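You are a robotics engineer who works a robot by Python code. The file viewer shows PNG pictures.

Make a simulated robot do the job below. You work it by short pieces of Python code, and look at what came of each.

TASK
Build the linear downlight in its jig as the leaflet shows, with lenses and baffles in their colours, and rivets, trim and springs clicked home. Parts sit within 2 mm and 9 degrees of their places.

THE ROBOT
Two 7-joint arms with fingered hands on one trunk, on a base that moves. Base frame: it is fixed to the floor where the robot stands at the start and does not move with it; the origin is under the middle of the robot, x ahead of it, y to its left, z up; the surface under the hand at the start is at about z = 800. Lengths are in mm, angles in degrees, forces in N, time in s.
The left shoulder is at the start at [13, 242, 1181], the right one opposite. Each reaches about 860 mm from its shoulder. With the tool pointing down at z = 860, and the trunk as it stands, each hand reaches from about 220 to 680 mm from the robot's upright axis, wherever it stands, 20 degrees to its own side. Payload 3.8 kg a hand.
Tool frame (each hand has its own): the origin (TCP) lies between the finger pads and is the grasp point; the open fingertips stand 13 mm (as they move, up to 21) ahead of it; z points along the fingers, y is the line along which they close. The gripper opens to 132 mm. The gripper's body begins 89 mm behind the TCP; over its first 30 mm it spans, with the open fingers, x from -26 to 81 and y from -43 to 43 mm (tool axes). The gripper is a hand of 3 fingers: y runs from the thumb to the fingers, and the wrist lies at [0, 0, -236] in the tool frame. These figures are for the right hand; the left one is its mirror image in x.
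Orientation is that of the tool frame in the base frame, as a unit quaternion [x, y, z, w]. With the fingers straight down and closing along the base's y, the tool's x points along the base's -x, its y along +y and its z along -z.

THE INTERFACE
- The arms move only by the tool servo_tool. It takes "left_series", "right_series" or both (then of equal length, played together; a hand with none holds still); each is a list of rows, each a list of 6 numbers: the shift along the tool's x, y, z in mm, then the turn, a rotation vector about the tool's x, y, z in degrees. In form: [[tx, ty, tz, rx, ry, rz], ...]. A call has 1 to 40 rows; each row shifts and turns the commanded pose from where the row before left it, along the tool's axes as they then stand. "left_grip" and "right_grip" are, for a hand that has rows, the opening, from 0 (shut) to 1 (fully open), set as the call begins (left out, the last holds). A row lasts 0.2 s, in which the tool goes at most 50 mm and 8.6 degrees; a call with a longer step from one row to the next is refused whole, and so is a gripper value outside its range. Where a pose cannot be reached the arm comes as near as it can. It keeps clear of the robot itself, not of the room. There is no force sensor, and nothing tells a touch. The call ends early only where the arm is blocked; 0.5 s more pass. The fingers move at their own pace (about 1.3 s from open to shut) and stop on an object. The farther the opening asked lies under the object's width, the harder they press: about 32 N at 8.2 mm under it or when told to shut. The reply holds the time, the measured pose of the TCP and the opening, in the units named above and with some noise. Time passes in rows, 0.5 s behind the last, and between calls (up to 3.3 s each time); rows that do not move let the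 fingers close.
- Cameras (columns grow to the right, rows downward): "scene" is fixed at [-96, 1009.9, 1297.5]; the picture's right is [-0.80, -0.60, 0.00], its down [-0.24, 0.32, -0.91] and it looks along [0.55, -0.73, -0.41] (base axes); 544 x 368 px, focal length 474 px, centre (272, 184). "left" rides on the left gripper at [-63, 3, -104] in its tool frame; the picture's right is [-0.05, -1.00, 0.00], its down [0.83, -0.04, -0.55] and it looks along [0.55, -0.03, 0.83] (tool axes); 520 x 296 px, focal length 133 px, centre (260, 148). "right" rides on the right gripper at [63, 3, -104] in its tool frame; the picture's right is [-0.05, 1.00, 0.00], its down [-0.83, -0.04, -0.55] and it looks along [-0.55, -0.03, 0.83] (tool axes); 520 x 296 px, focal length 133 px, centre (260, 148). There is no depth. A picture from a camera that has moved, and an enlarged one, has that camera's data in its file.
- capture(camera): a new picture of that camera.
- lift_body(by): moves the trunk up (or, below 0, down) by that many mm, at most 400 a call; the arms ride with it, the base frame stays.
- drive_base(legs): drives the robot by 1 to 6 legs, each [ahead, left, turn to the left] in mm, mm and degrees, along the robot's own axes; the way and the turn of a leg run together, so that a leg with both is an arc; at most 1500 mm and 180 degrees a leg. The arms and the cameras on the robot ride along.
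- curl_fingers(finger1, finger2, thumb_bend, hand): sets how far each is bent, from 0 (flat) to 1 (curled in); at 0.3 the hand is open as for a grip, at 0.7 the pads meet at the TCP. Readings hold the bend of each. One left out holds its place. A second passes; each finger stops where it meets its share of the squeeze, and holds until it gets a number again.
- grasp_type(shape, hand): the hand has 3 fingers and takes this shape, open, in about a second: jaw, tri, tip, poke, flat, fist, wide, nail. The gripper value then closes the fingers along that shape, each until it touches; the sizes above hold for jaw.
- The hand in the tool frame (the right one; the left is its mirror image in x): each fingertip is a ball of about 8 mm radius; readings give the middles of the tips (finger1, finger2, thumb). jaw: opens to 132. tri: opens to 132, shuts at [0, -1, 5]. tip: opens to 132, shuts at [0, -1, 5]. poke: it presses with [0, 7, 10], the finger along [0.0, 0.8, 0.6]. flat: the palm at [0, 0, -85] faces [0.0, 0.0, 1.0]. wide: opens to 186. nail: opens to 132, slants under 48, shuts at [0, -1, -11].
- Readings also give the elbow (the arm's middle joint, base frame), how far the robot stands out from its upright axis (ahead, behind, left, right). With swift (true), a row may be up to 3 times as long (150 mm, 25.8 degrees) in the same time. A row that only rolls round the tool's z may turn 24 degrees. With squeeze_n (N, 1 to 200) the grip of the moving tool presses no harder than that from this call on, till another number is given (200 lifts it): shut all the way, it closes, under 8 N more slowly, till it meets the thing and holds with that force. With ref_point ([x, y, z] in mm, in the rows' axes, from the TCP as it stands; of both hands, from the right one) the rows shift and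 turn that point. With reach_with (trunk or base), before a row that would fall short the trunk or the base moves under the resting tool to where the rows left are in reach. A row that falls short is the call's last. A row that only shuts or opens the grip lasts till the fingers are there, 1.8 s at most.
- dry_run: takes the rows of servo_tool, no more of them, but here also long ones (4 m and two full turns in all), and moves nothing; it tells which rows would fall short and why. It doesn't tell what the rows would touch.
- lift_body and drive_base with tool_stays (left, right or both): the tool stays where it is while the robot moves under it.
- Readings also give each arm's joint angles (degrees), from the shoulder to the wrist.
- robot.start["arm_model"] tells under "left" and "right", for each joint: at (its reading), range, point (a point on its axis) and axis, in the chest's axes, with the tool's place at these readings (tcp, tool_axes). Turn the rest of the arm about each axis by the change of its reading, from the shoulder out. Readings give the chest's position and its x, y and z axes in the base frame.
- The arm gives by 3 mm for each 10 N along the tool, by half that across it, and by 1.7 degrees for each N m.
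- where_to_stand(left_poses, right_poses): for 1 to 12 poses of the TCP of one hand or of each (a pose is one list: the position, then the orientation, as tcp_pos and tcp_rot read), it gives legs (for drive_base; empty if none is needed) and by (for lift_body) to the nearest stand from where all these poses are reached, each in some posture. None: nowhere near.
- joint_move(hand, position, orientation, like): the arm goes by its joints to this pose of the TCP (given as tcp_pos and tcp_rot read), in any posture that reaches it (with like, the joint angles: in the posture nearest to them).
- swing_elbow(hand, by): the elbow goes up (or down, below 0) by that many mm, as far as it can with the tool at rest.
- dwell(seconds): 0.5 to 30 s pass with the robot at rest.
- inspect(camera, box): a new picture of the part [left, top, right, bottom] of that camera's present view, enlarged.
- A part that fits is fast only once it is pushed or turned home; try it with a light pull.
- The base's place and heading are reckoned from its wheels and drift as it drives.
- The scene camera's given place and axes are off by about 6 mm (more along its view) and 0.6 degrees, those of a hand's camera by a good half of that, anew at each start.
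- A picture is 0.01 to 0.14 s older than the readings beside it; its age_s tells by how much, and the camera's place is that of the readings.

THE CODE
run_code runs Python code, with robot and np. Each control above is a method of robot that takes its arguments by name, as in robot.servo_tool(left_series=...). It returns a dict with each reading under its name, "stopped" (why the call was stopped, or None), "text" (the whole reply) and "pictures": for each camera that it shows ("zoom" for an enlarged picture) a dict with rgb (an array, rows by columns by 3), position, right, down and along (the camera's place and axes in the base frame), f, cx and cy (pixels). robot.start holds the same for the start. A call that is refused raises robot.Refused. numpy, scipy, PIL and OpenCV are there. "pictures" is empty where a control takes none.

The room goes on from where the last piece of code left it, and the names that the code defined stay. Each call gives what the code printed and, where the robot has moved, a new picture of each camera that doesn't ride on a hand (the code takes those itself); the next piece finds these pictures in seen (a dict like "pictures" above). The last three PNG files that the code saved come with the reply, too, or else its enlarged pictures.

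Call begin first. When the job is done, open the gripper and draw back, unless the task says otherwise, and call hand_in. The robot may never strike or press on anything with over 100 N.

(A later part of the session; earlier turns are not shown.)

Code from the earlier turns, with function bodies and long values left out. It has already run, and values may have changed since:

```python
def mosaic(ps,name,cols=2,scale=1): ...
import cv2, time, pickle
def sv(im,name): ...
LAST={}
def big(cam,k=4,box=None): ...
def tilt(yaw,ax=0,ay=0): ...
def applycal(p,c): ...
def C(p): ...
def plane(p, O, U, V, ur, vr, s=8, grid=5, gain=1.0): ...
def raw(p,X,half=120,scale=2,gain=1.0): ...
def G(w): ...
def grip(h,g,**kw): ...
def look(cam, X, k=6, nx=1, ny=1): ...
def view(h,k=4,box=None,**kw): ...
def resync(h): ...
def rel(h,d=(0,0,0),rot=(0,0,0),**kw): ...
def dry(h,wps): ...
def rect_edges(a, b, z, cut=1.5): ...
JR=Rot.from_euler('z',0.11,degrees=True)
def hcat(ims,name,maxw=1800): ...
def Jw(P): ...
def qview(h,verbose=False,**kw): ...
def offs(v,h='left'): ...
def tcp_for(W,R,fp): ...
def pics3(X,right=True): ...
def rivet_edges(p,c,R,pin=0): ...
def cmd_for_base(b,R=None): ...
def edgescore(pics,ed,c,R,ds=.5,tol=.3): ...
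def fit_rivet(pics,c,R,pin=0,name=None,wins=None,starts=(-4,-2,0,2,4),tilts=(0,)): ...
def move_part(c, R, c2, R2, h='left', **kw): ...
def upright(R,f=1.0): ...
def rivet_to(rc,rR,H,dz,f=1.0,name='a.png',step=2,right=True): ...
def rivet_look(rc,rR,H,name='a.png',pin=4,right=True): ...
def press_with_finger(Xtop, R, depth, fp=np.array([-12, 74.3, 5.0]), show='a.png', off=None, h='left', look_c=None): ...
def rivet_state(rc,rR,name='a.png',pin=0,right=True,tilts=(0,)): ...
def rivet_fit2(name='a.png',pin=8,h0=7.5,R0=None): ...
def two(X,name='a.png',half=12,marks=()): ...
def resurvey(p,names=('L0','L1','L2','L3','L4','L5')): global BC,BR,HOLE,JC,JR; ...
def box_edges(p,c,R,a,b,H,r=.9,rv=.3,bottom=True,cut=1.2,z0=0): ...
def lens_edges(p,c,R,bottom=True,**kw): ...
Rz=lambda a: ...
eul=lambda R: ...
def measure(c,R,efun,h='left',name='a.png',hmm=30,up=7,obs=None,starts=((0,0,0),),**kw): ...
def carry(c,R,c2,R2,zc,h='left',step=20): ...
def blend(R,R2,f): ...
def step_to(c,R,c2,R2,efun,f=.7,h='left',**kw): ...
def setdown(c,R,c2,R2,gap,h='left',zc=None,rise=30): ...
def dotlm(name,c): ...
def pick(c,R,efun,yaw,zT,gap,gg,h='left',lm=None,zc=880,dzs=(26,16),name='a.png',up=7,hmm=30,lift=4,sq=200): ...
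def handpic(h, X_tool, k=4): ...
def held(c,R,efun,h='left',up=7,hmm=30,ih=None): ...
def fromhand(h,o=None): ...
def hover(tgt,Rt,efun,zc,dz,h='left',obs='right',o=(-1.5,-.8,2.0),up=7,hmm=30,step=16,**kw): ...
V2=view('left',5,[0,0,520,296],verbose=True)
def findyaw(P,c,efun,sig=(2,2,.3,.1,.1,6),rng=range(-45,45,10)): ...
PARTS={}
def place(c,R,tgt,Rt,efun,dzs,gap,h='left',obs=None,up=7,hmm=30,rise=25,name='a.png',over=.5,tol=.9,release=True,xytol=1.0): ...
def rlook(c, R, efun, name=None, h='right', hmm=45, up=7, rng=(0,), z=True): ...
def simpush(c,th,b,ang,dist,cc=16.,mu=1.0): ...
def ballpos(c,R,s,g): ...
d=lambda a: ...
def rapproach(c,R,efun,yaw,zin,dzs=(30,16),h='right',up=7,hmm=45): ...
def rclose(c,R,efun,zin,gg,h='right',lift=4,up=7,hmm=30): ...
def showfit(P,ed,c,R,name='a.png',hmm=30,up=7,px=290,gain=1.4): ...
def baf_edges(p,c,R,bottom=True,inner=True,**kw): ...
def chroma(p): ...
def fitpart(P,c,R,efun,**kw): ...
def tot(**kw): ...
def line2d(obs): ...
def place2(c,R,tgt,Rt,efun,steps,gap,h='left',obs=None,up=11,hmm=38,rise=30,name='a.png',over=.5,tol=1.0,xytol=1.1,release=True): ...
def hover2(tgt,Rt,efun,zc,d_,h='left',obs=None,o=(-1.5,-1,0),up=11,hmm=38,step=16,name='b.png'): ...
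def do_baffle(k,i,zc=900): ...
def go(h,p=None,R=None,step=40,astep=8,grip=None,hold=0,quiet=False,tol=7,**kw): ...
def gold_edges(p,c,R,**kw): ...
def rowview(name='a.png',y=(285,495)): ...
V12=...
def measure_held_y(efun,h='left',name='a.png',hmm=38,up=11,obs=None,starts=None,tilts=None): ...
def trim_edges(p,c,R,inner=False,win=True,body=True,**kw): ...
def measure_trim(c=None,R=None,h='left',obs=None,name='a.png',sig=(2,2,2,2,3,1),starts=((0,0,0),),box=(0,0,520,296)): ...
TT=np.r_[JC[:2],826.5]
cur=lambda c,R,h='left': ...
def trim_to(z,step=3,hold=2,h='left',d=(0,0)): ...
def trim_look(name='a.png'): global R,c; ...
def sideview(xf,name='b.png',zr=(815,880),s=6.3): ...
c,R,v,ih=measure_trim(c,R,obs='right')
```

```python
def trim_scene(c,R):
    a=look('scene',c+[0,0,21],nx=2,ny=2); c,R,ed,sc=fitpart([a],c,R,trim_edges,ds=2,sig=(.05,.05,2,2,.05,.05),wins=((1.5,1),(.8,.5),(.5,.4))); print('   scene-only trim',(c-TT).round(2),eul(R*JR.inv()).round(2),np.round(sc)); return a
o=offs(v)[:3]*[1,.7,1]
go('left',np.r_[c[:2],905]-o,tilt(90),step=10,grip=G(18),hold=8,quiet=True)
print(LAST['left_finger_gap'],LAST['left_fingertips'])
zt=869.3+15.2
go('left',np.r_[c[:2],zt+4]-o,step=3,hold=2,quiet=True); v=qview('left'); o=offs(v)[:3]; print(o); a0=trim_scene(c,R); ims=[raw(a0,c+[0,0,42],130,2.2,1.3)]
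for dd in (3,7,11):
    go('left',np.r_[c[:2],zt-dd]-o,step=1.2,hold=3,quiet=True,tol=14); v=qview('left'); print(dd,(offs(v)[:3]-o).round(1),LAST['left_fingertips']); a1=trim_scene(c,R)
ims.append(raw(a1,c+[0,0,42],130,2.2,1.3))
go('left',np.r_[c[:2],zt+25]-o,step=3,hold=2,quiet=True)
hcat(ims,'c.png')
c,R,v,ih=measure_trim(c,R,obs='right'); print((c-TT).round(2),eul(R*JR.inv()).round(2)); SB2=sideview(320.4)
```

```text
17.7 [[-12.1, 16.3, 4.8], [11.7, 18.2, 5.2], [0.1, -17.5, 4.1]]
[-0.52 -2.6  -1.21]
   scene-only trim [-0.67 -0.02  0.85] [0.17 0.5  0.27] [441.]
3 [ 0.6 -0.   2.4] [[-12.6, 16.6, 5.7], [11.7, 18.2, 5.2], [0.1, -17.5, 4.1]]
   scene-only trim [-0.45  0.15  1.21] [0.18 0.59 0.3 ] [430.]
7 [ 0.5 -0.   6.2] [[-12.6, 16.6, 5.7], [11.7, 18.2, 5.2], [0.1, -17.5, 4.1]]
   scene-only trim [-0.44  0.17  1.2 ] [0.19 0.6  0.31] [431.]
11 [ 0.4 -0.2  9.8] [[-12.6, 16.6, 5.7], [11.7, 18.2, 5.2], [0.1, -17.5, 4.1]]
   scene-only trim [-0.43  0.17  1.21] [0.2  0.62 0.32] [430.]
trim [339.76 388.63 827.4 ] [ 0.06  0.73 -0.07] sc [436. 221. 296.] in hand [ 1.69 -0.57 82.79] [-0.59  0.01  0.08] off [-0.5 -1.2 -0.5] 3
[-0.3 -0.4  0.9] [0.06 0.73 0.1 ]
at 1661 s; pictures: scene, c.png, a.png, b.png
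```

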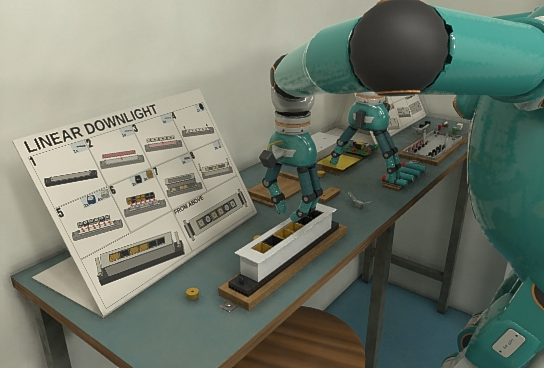

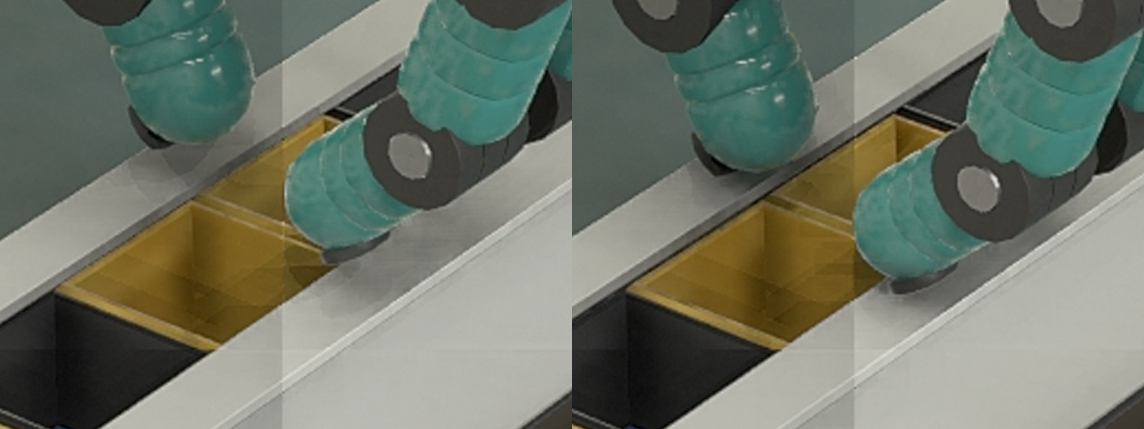

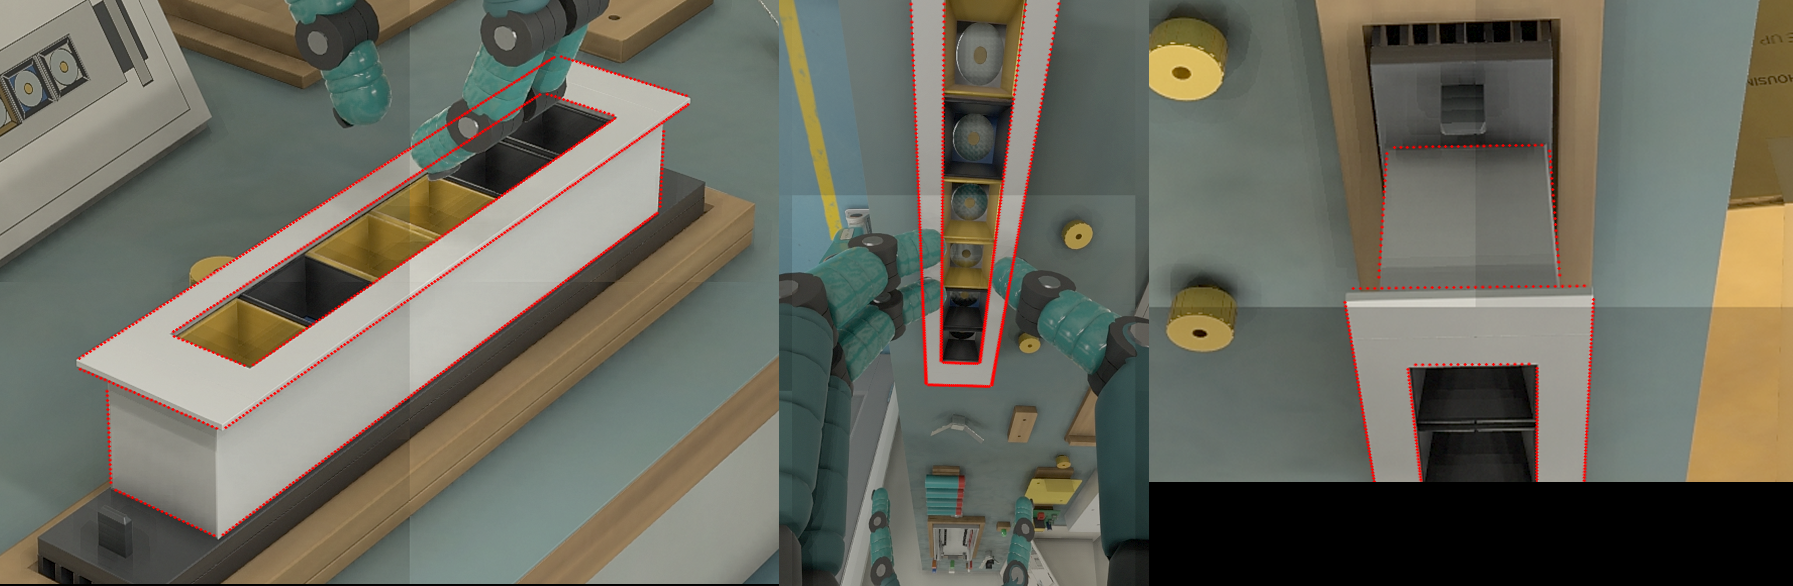

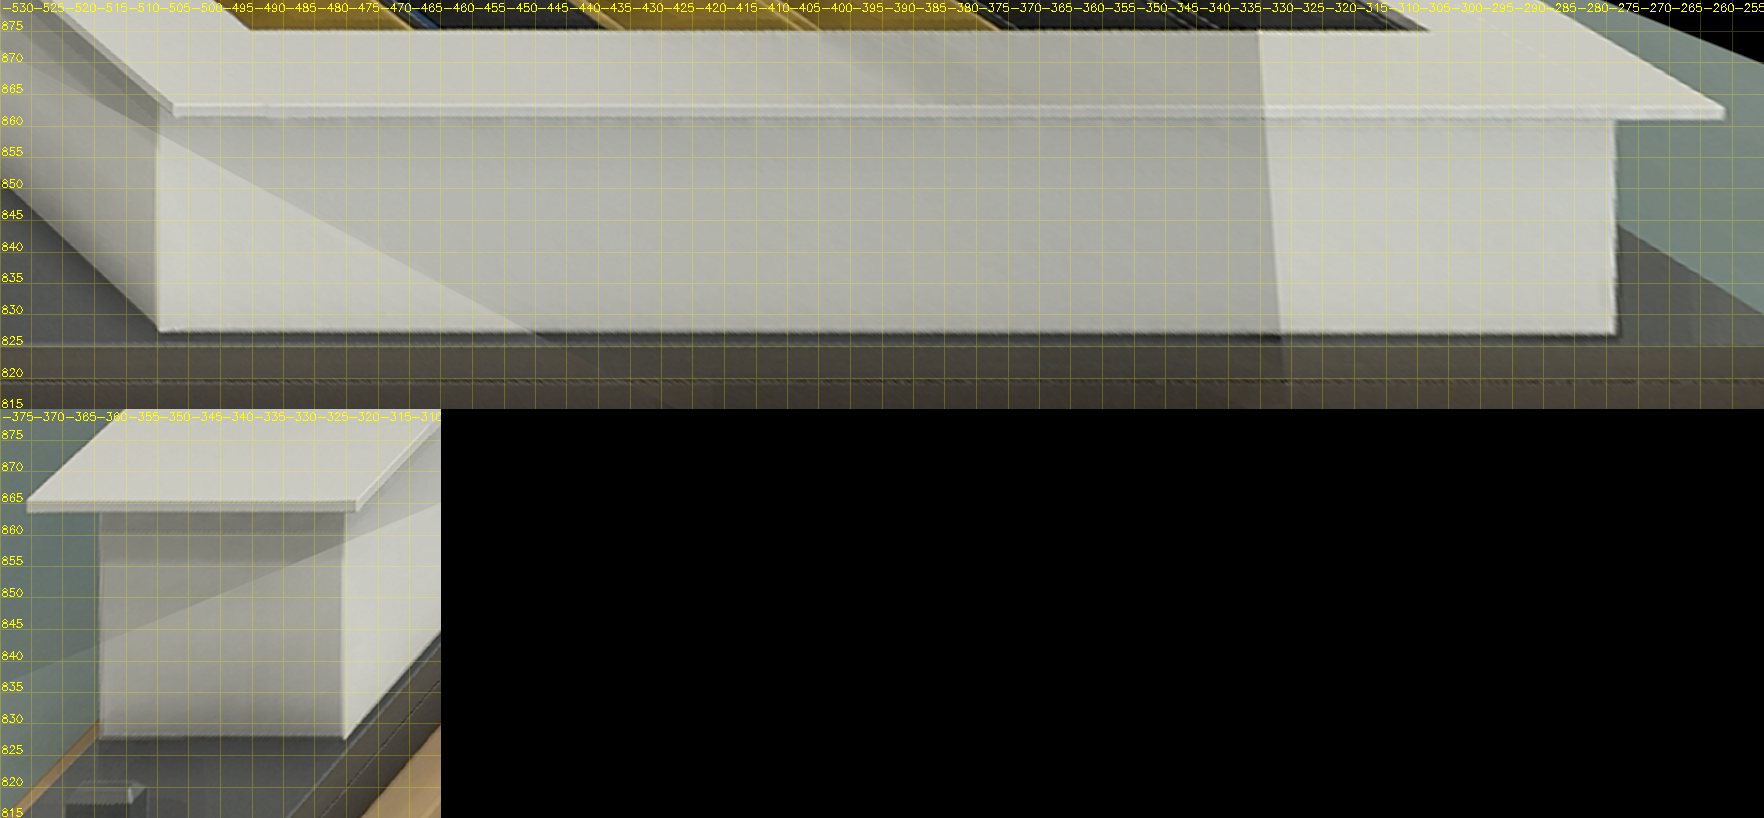

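```python
go('left',None,grip=G(62),hold=7,quiet=True); v=qview('left'); o=offs(v)[:3]; print(o,LAST['left_finger_gap'])
go('left',np.r_[TT[:2],880]-o+[.3,0,0],step=4,hold=1,quiet=True); go('left',np.r_[TT[:2],862]-o+[.5,0,0],step=3,hold=2,quiet=True)
v=qview('left'); o=offs(v)[:3]; print(o)
go('left',np.r_[TT[:2],862]-o+[1.0,0,0],step=1,quiet=True)
grip('left',G(47)); rel('left',hold=2,quiet=True); grip('left',G(39)); r=rel('left',hold=3,quiet=True); print(r['left_finger_gap'])
def endview(s=9):
    a=look('scene',Jw([0,125,0])); return plane(a,(0,Jw([0,115.8,0])[1],0),(-1,0,0),(0,0,1),(-385,-305),(800,850),s,5,1.7)
ims=[endview()]
for dz in (2.5,2.5):
    rel('left',[0,0,dz],step=.7,hold=2,quiet=True); v=qview('left'); print((offs(v)[:3]-o).round(1)); ims.append(endview()); trim_scene(c,R)
hcat(ims,'a.png')
rel('left',[0,0,-5],step=.8,hold=2,quiet=True)
```

```text
[-0.11 -1.59 -0.89] 61.6
[-0.12 -2.66 -1.33]
39.8
[ 0.8  0.4 -1.7]
   scene-only trim [-0.54 -0.35  1.22] [0.18 0.43 0.29] [403.]
[ 0.3  0.9 -1.9]
   scene-only trim [-0.62 -0.42  2.1 ] [0.42 0.36 0.3 ] [383.]
at 1680 s; pictures: scene, a.png
```

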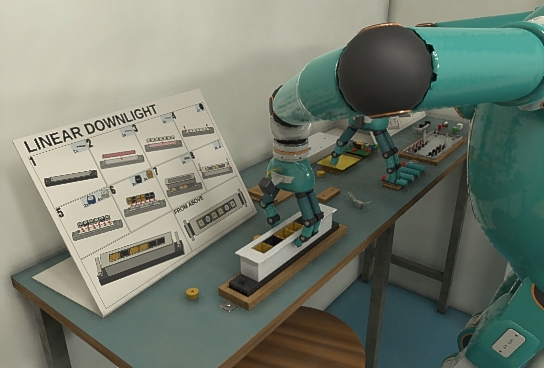

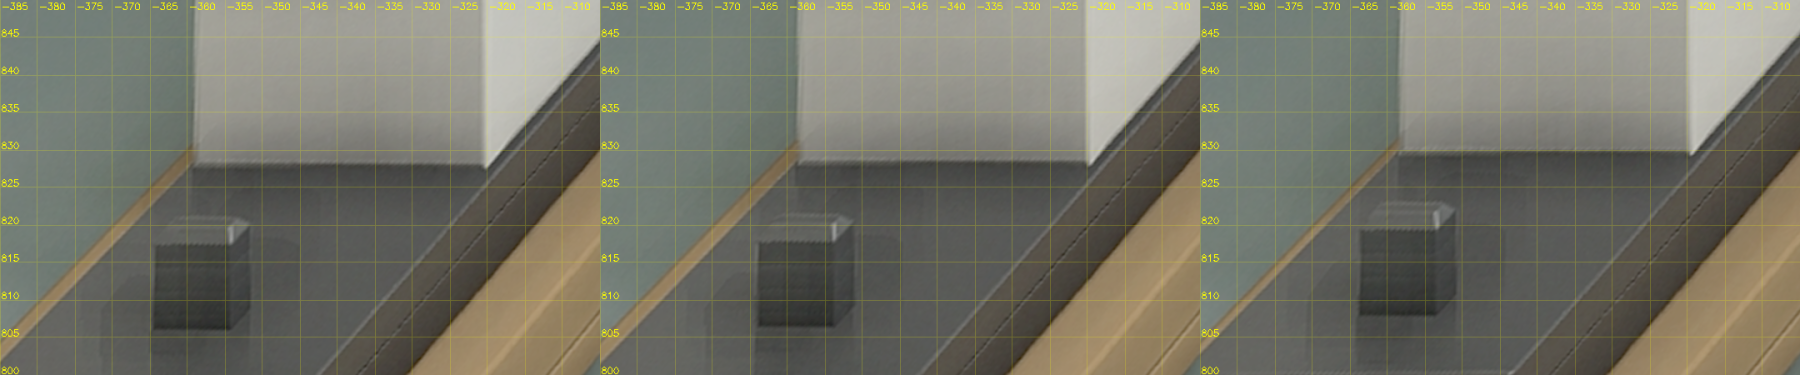

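```python
rel('left',[0,0,-.7],step=.7,hold=1,quiet=True)
grip('left',G(48)); rel('left',hold=1,quiet=True); grip('left',G(64)); rel('left',hold=3,quiet=True); rel('left',[-1,0,0],quiet=True)
rel('left',[0,0,60],step=5,hold=2,quiet=True)
go('left',(340,470,935),tilt(90),step=15,grip=1.0,hold=5,quiet=True)
c,R,v,ih=measure_trim(c,R,obs='right'); print((c-TT).round(2),eul(R*JR.inv()).round(2)); TRIM=(c,R)
VR1=view('right',5,[156,0,364,237],verbose=True)
go('right',(340,185,870),tilt(90),step=15,hold=3)
VR2=view('right',5,[104,0,416,237],verbose=True)
hcat([raw(VR1,(344,110,812),200,2,1.5),raw(VR2,(344,110,812),260,1.54,1.5)],'b.png')
S8=C(big('scene',6,[226,184,408,306]))
hcat([raw(S8,(344,110,812),110,3.6,1.5),raw(VR2,Jw([0,-134.5,0]),130,3,1.8)],'c.png')
```

```text
trim [339.41 388.19 827.52] [ 0.02  0.56 -0.08] sc [401. 209. 323.] in hand [ 79.62   1.8  106.24] [-0.42  0.03  0.14] off [ 1.4 -2.3 -1.2] 3
[-0.66 -0.83  1.02] [0.02 0.56 0.09]
refine ['nut1', 'nut2', 'nut3'] 276 res 0.1 tcp shift [0.63 0.29 0.64] rot [-0.01 -0.06  0.05]
refine ['nut1', 'nut2', 'nut3'] 200 res 0.06 tcp shift [ 0.32  0.74 -0.7 ] rot [-0.01  0.   -0.05]
at 1693 s; pictures: scene, a.png, b.png, c.png
```

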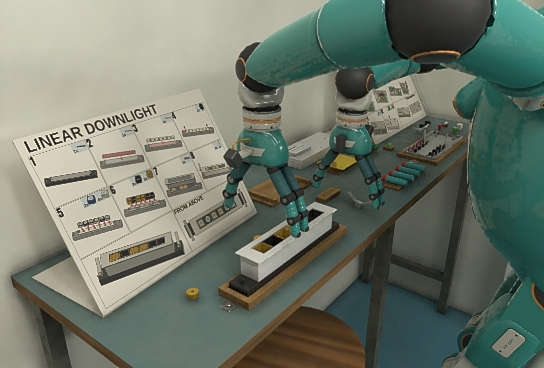

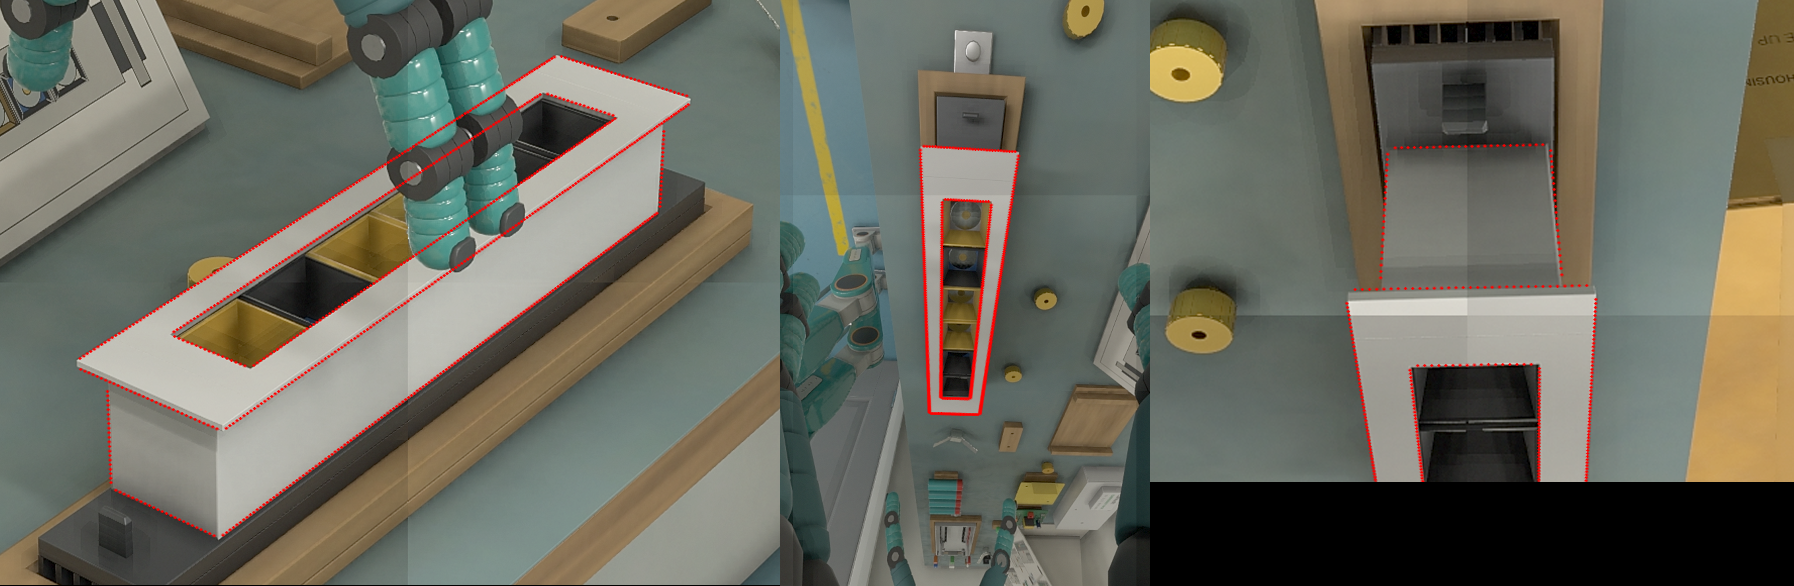

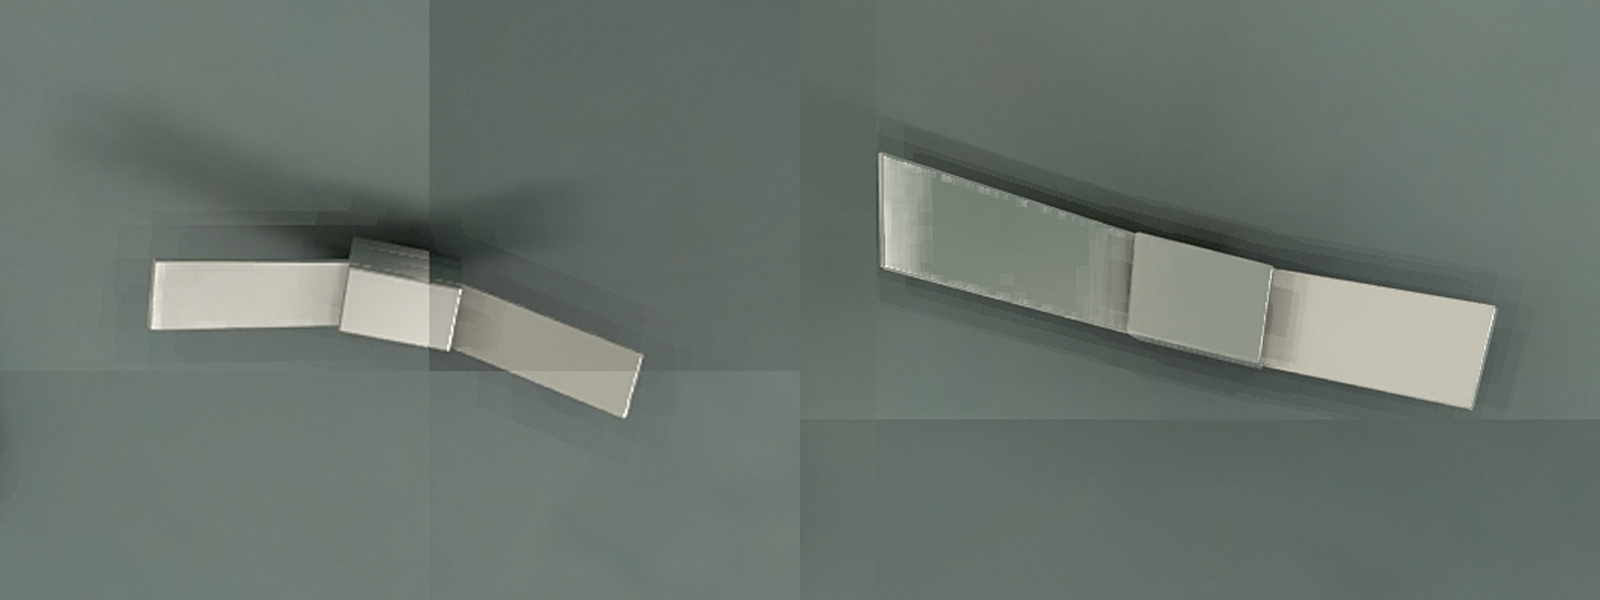

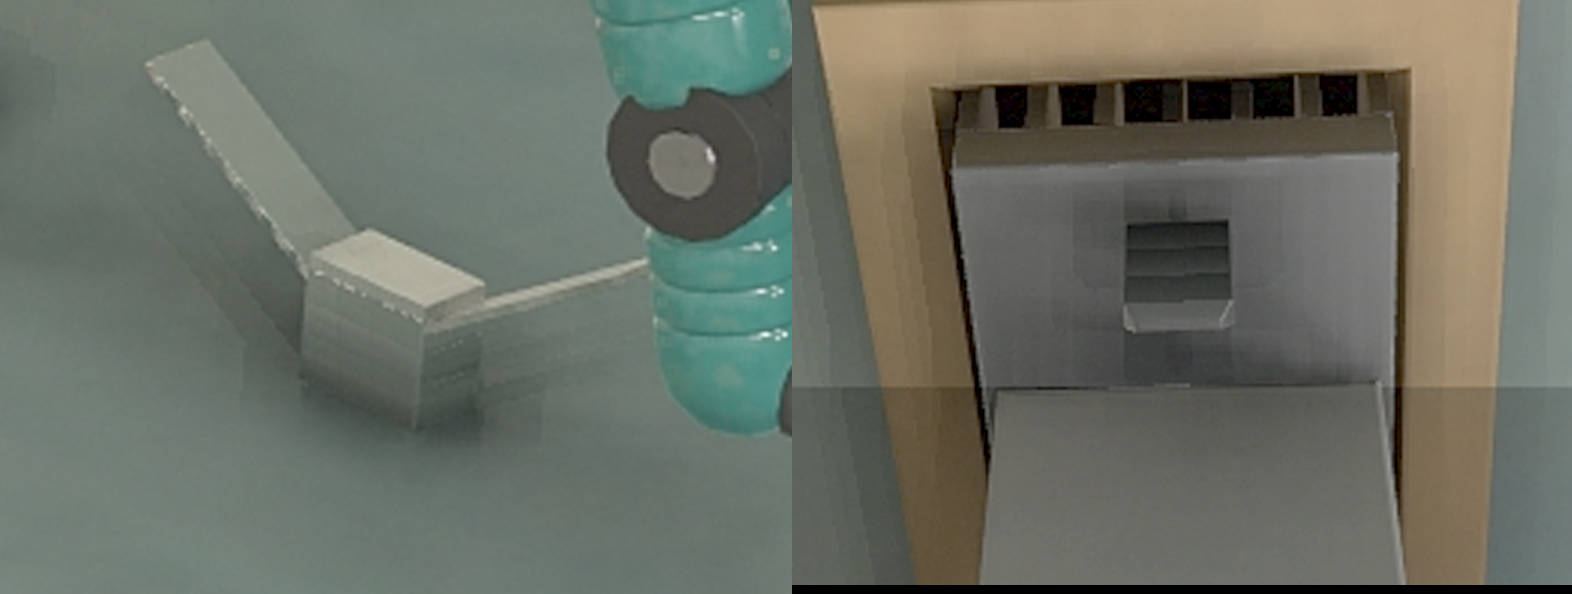

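```python
SD=dict(a=8.1,b=4.6,H=14.5,wt=33.5,wz=27.8,rz=12.6,wb=4.5)
def spring_edges(p,c,R,**kw):
    d=dict(SD); d.update(kw); a,b,H=d['a'],d['b'],d['H']; o_=R.inv().apply(np.array(p['position'])-c); E=[]
    E+=rect_edges(a,b,H,cut=.6)
    sy=np.sign(o_[1]); sx=np.sign(o_[0])
    if abs(o_[1])>b+8:
        E.append(((-a+.6,sy*b,0),(a-.6,sy*b,0)))
        for s in (1,-1): E.append(((s*a,sy*b,.6),(s*a,sy*b,d['rz']-1.5)))
    for s in (1,-1):
        for t in (1,-1):
            A=np.array([s*a,t*d['wb'],d['rz']]); B=np.array([s*d['wt'],t*d['wb'],d['wz']]); E.append((A+(B-A)*.12,A+(B-A)*.97))
        E.append(((s*d['wt'],-d['wb']+.5,d['wz']),(s*d['wt'],d['wb']-.5,d['wz'])))
    return E
P=[S8,VR1,VR2,V12,V2]
sc_,sR,ed,sc=fitpart(P,np.array([344,110.4,800.5]),Rz(-13),spring_edges,sig=(2,2,.3,.1,.1,3),ds=.7); print(sc_,eul(sR),np.round(sc))
for it in range(2):
  for key,vals in (('a',np.arange(7.6,8.7,.15)),('b',np.arange(4.1,5.1,.15)),('H',np.arange(13.5,15.6,.25)),('wt',np.arange(32.5,34.6,.25)),('wz',np.arange(26.5,29.1,.3)),('rz',np.arange(11,14.1,.35)),('wb',np.arange(4.1,5.1,.15))):
    s=[sum(edgescore(P,{i:spring_edges(p,sc_,sR,**{key:v}) for i,p in enumerate(P)},sc_,sR,ds=.7)) for v in vals]; SD[key]=round(float(vals[int(np.argmax(s))]),2)
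  sc_,sR,ed,sc=fitpart(P,sc_,sR,spring_edges,sig=(2,2,.3,.1,.1,3),ds=.7); print(SD,sc_,eul(sR),np.round(sc))
mosaic(showfit(P,ed,sc_,sR,None,hmm=42,up=14,gain=1.6),'a.png',cols=3); PARTS['s1']=(sc_,sR)
def tab_edges(p,c,R):
    return box_edges(p,c,R,5,1.5,12.0,r=.9,rv=.1,cut=.5)
def hous_edges(p,c,R,end=0):
    E=[]
    for s in ((1,-1) if end==0 else (end,)):
        E+=[((-19.5,s*144.7,0),(19.5,s*144.7,0)),((20.6,s*120,0),(20.6,s*143.5,0)),((-20.6,s*120,0),(-20.6,s*143.5,0))]
    return E
VL1=view('left',6,[173,0,347,99],verbose=True); VL1=applycal(C(big('left',6,[173,0,347,99])),v['dc'])
TAB={}
for s,Pv in ((1,[S8,VL1]),(-1,[VR2,VR1])):
    f=fitpart(Pv,Jw([0,s*134.5,-6.05]),JR,tab_edges,sig=(2,2,.2,.05,.05,.1),ds=.5,wins=((1.2,.8),(.5,.4))); TAB[s]=f[0]; print(s,f[0],(f[0]-Jw([0,s*134.5,-6.05])).round(2),np.round(f[3]))
    showfit(Pv,f[2],f[0],f[1],'b.png' if s==1 else 'c.png',hmm=26,up=5,gain=2.0,px=400)
```

```text
[343.79 110.11 801.06] [ -0.08   0.04 -13.91] [154. 150.  94. 139. 143.]
{'a': 8.35, 'b': 4.55, 'H': 14.5, 'wt': 33.25, 'wz': 28.0, 'rz': 12.75, 'wb': 4.55} [343.89 110.09 800.96] [ -0.17  -0.14 -13.89] [176. 171.  92. 157. 170.]
{'a': 8.35, 'b': 4.7, 'H': 14.5, 'wt': 33.25, 'wz': 28.0, 'rz': 12.75, 'wb': 4.7} [343.87 110.26 800.93] [ -0.28   0.01 -13.9 ] [188. 239. 159. 172. 175.]
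refine ['nut3'] 99 res 0.14 tcp shift [-0.04 -0.61 -0.19] rot [ 0.01  0.07 -0.1 ]
1 [340.36 523.38 826.15] [-0.11 -0.14 -0.35] [68. 28.]
-1 [339.86 252.44 826.84] [ 0.2  -2.08  0.34] [74. 69.]
at 1694 s; pictures: scene, a.png, b.png, c.png
```

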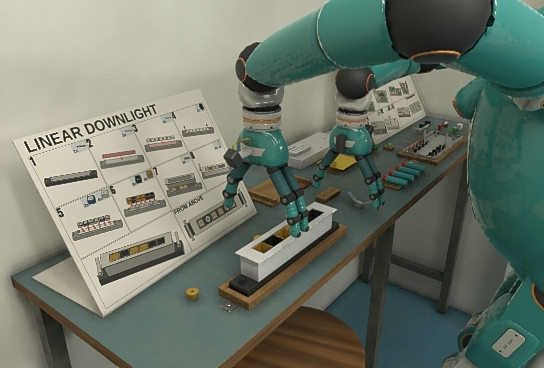

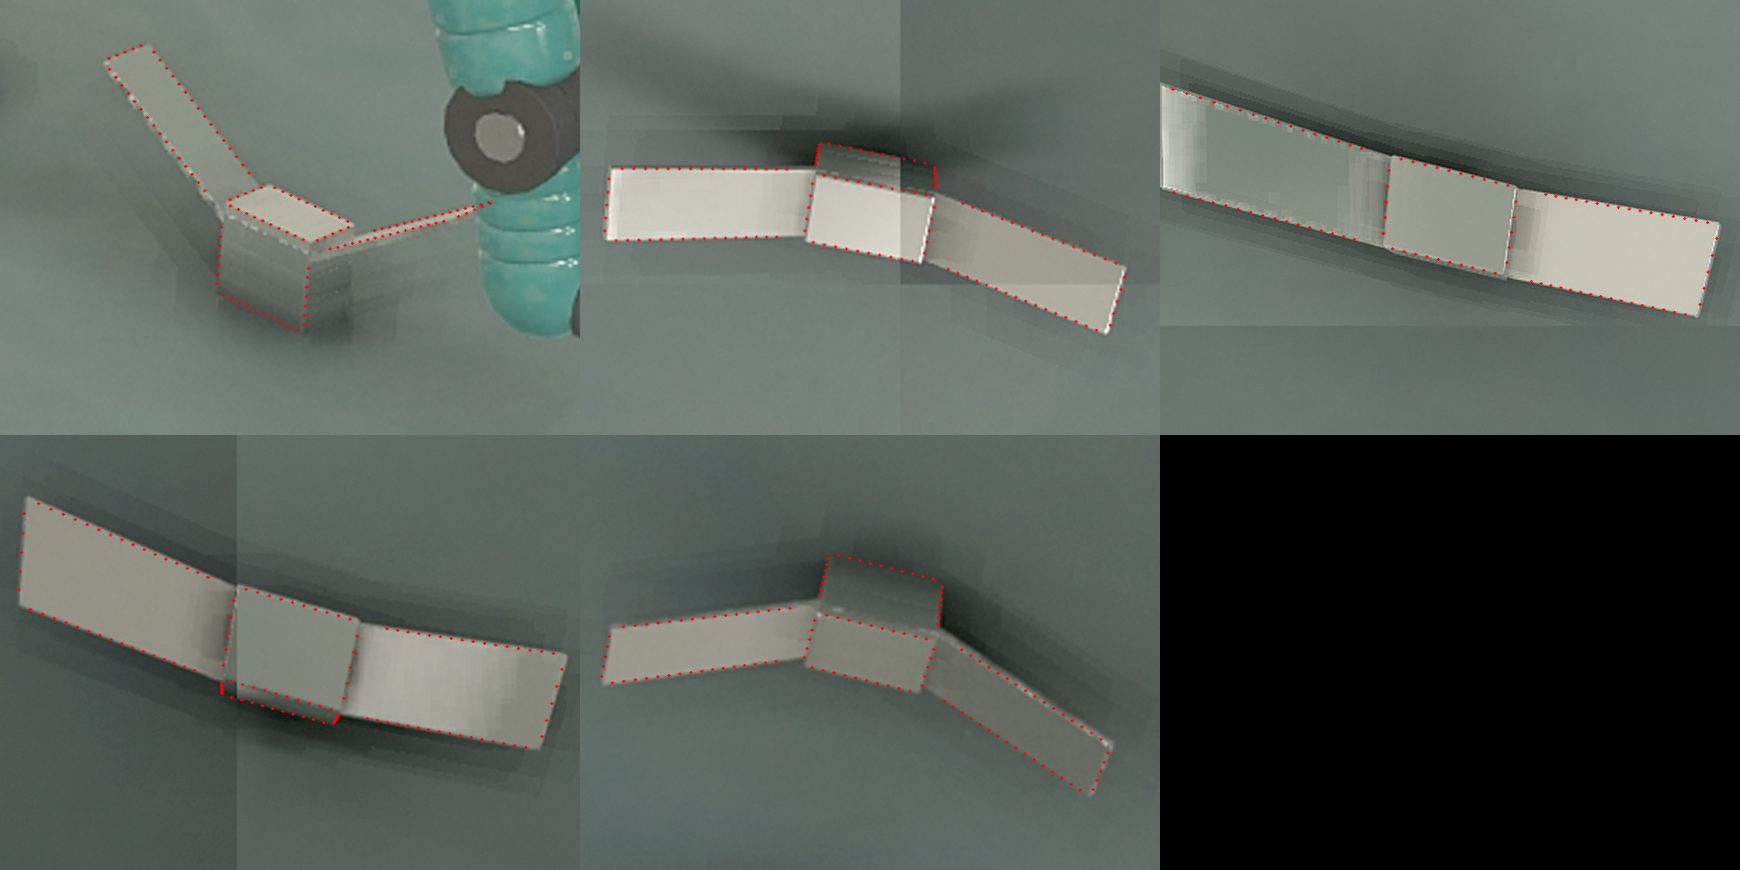

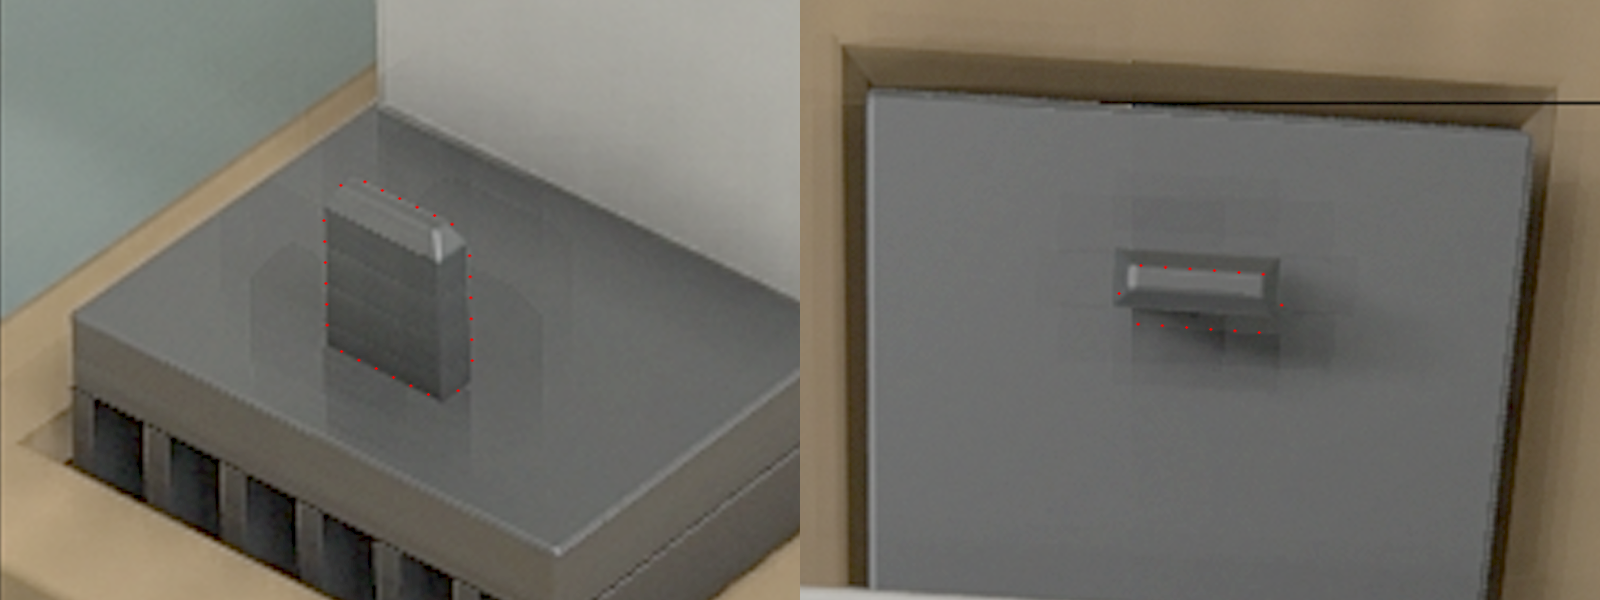

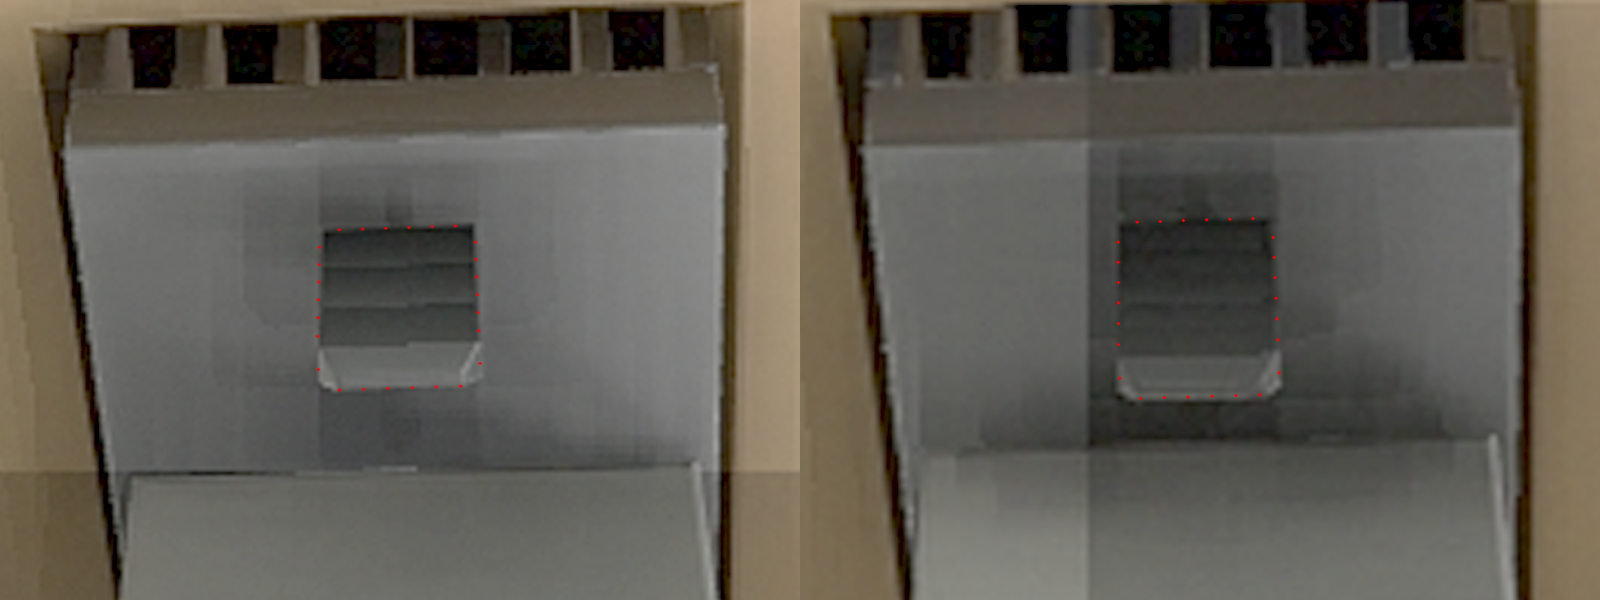

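```python
import time
p=robot.capture(camera='scene')['pictures']['scene']
a=C(big('scene',6,[226,205,340,300]))
sv(cv2.resize(np.asarray(p['rgb']).astype(np.uint8),None,fx=2,fy=2,interpolation=cv2.INTER_CUBIC),'a.png')
sv(a['rgb'],'b.png')
l=robot.capture(camera='left')['pictures']['left']; r_=robot.capture(camera='right')['pictures']['right']
mosaic([cv2.resize(np.asarray(x['rgb']).astype(np.uint8),None,fx=2,fy=2,interpolation=cv2.INTER_CUBIC) for x in (l,r_)],'c.png',cols=1)
import os; print(os.listdir('.'))
```

```text
['k1.png', 'now.json', '.link', '.new', 'a.png', '.mark', 'c.png', '.shown', 'z.png', 'printed.txt', 'left.png', 'pics', 'g1.png', 'k2.png', 'b.png', 'right.png']
at 1694 s; pictures: a.png, b.png, c.png
```

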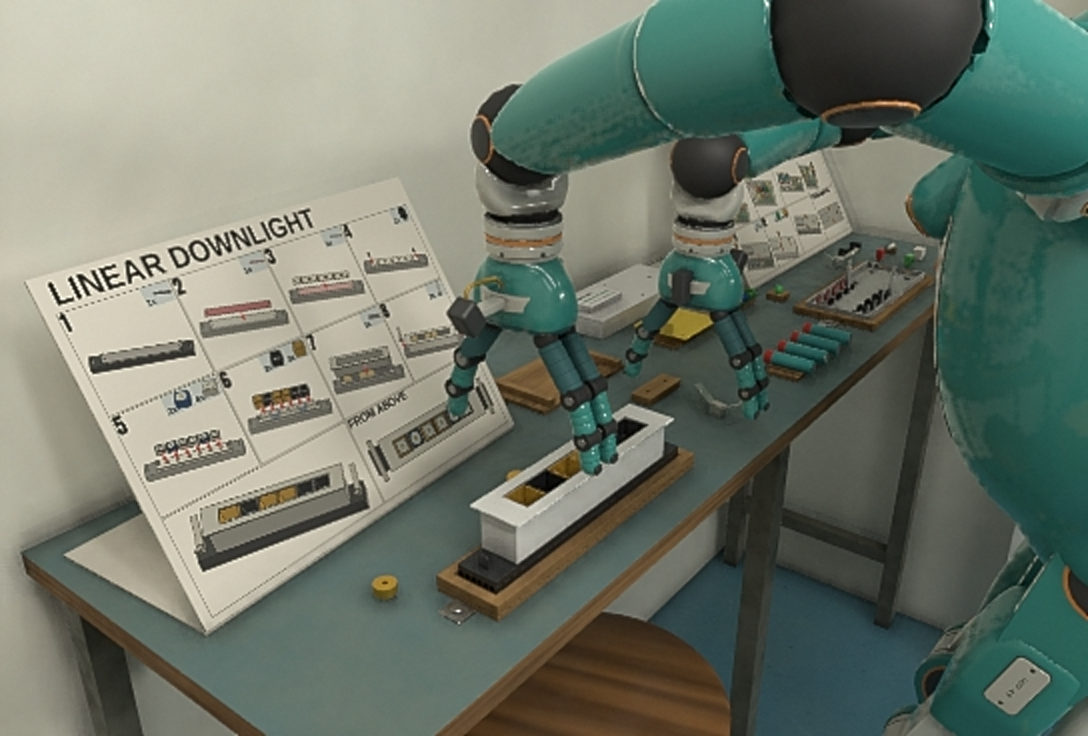

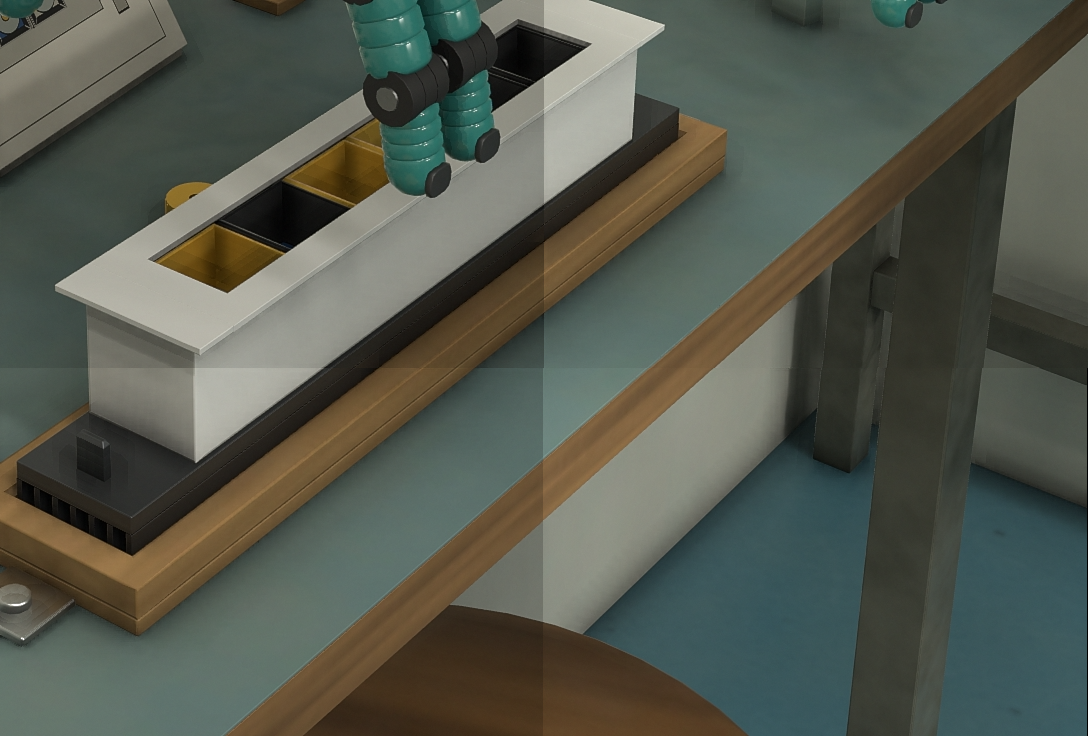

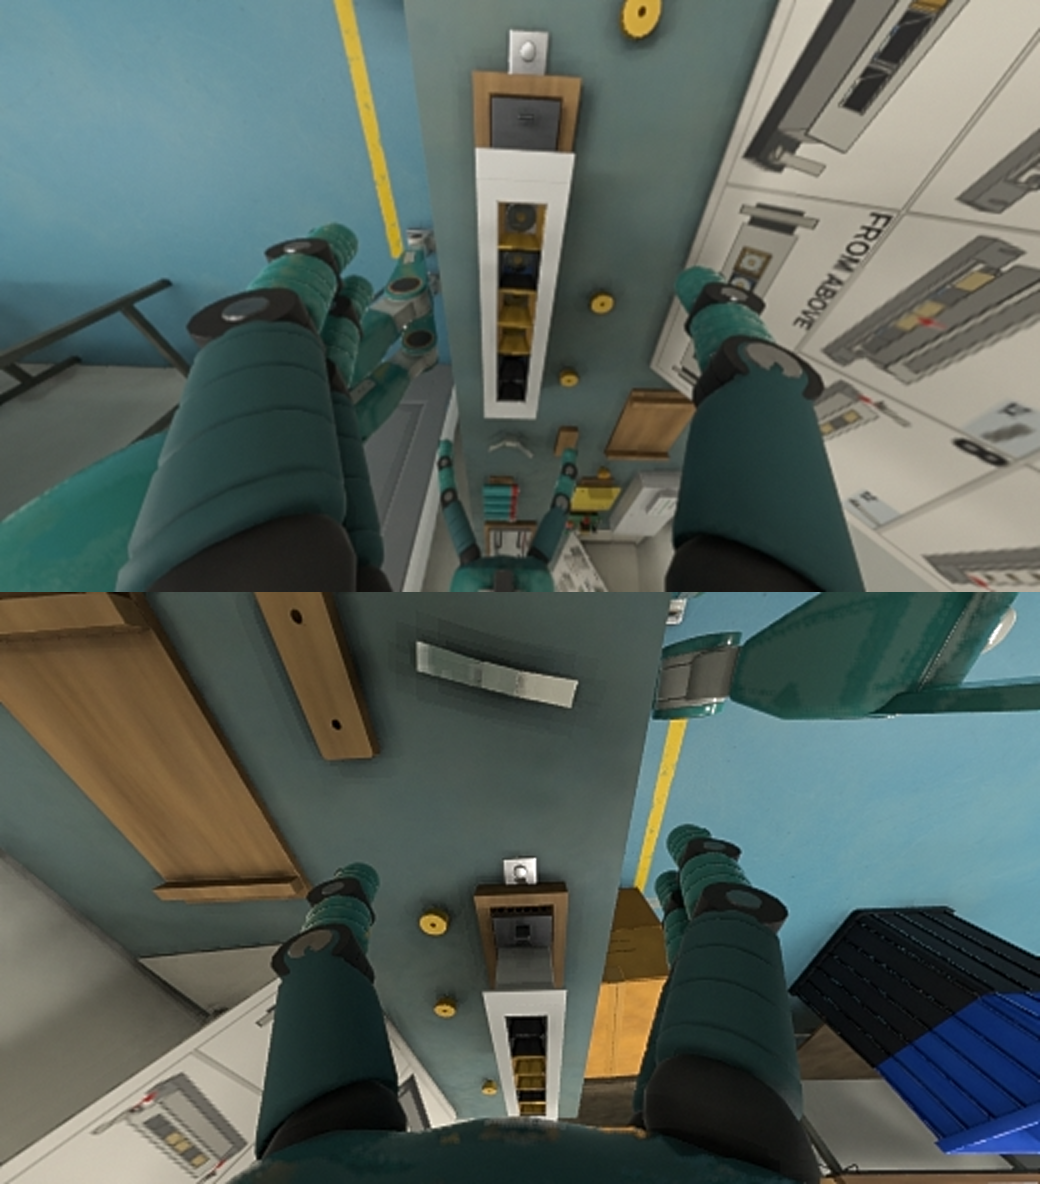

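```python
cs,Rs=PARTS['s1'] if isinstance(PARTS['s1'],(list,tuple)) and len(PARTS['s1'])==2 else (np.array([343.87,110.26,800.9]),Rz(-13.9))
print(cs,eul(Rs))
print(dry('right',[((340,185,930),tilt(90)),((345,-70,930),tilt(90)),((345,-70,900),tilt(90))]))
print(dry('left',[((340,400,935),tilt(90)),((344,110,935),tilt(67.6)),((344,110,831),tilt(67.6))]))
print(LAST['left_joints'] if 'left_joints' in LAST else [k for k in LAST.keys()])
```

```text
[343.87 110.26 800.93] [ -0.28   0.01 -13.9 ]
every row is in reach
left hand would fall short: row 2, 3, 4 (row 2: the arm would meet the other arm; short by 5.0 mm and 0.0 degrees; the last pose is in reach with the trunk moved by -150.0 mm; with reach_with the robot looks for a place from which the rows are in reach)
['stopped', 'time', 'left_tcp_pos', 'left_tcp_rot', 'left_finger_gap', 'left_shape', 'left_bend', 'left_fingertips', 'left_joint angles', 'left_elbow', 'right_tcp_pos', 'right_tcp_rot', 'right_finger_gap', 'right_shape', 'right_bend', 'right_fingertips', 'right_joint angles', 'right_elbow', 'trunk travel left (down, up)', 'robot x, y, heading', 'stands out', 'chest position', 'chest axes', 'arm_model', "right joints allow a turn about the tool's z of", "left joints allow a turn about the tool's z of", 'left hand out of reach, approached as far as the arm can']
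at 1694 s; pictures: scene
```

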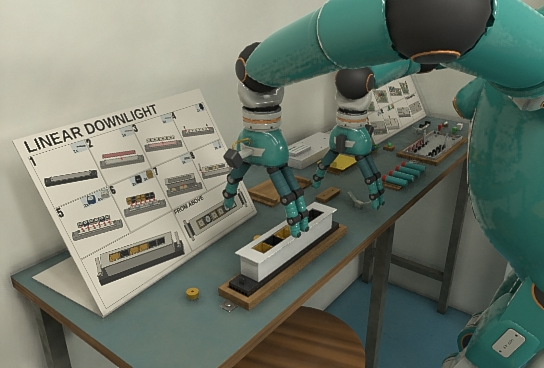

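```python
go('right',(340,185,930),step=20); go('right',(345,-80,930),step=30)
print(dry('left',[((340,400,935),tilt(90)),((344,110,935),tilt(67.6)),((344,110,831),tilt(67.6))]))
print(LAST['left_joint angles'],LAST['right_joint angles'],LAST['right_elbow'])
```

```text
every row is in reach
[46.8, 107.3, -51.4, 113.8, -79.5, 70.5, 22.7] [81.6, 47.2, -66.1, 122.5, 84.4, -93.4, -88.9] [321.1, -376.9, 1150.5]
at 1697 s; pictures: scene
```

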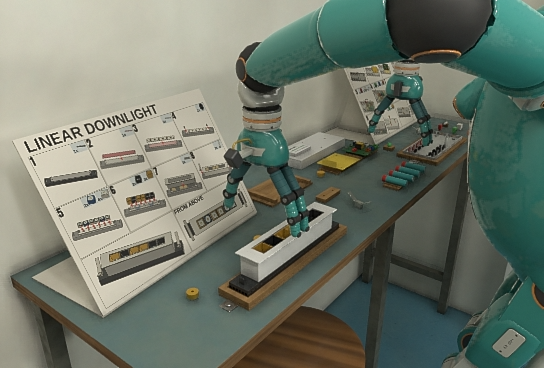

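```python
def spr(p,c,R,**kw): return spring_edges(p,c,R)
go('left',(340,400,935),step=25)
Rg=tilt(81.5-13.9); MID=np.array([6.,0,0])
go('left',tcp_for([cs[0],cs[1],920],Rg,MID),Rg,step=25,astep=4,grip=G(76),hold=4)
r=go('left',tcp_for([cs[0],cs[1],870],Rg,MID),Rg,step=10,hold=3)
print(r['left_finger_gap'],r['left_fingertips'],r['left_joint angles'])
c,R,v,ims=measure(cs,Rs,spr,h='left',hmm=50,up=14,sig=(2,2,.3,.1,.1,4),ds=.7)
l=robot.capture(camera='left')['pictures']['left']; sv(cv2.resize(np.asarray(l['rgb']).astype(np.uint8),None,fx=2.5,fy=2.5,interpolation=cv2.INTER_CUBIC),'b.png')
```

```text
75.9 [[-12.5, 45.5, 4.7], [12.0, 45.9, 5.9], [0.4, -46.6, 3.9]] [68.7, 49.3, -64.1, 123.2, -106.3, 93.3, 62.7]
part [343.9  110.13 800.85] [ -1.02   0.07 -13.84] sc [201. 170.] in hand [ 4.58  1.98 69.54] [-0.5   1.03 -8.73] off [ 0.82 -2.09  0.4  -0.09 -0.42 -0.17] 1
at 1704 s; pictures: scene, a.png, b.png
```

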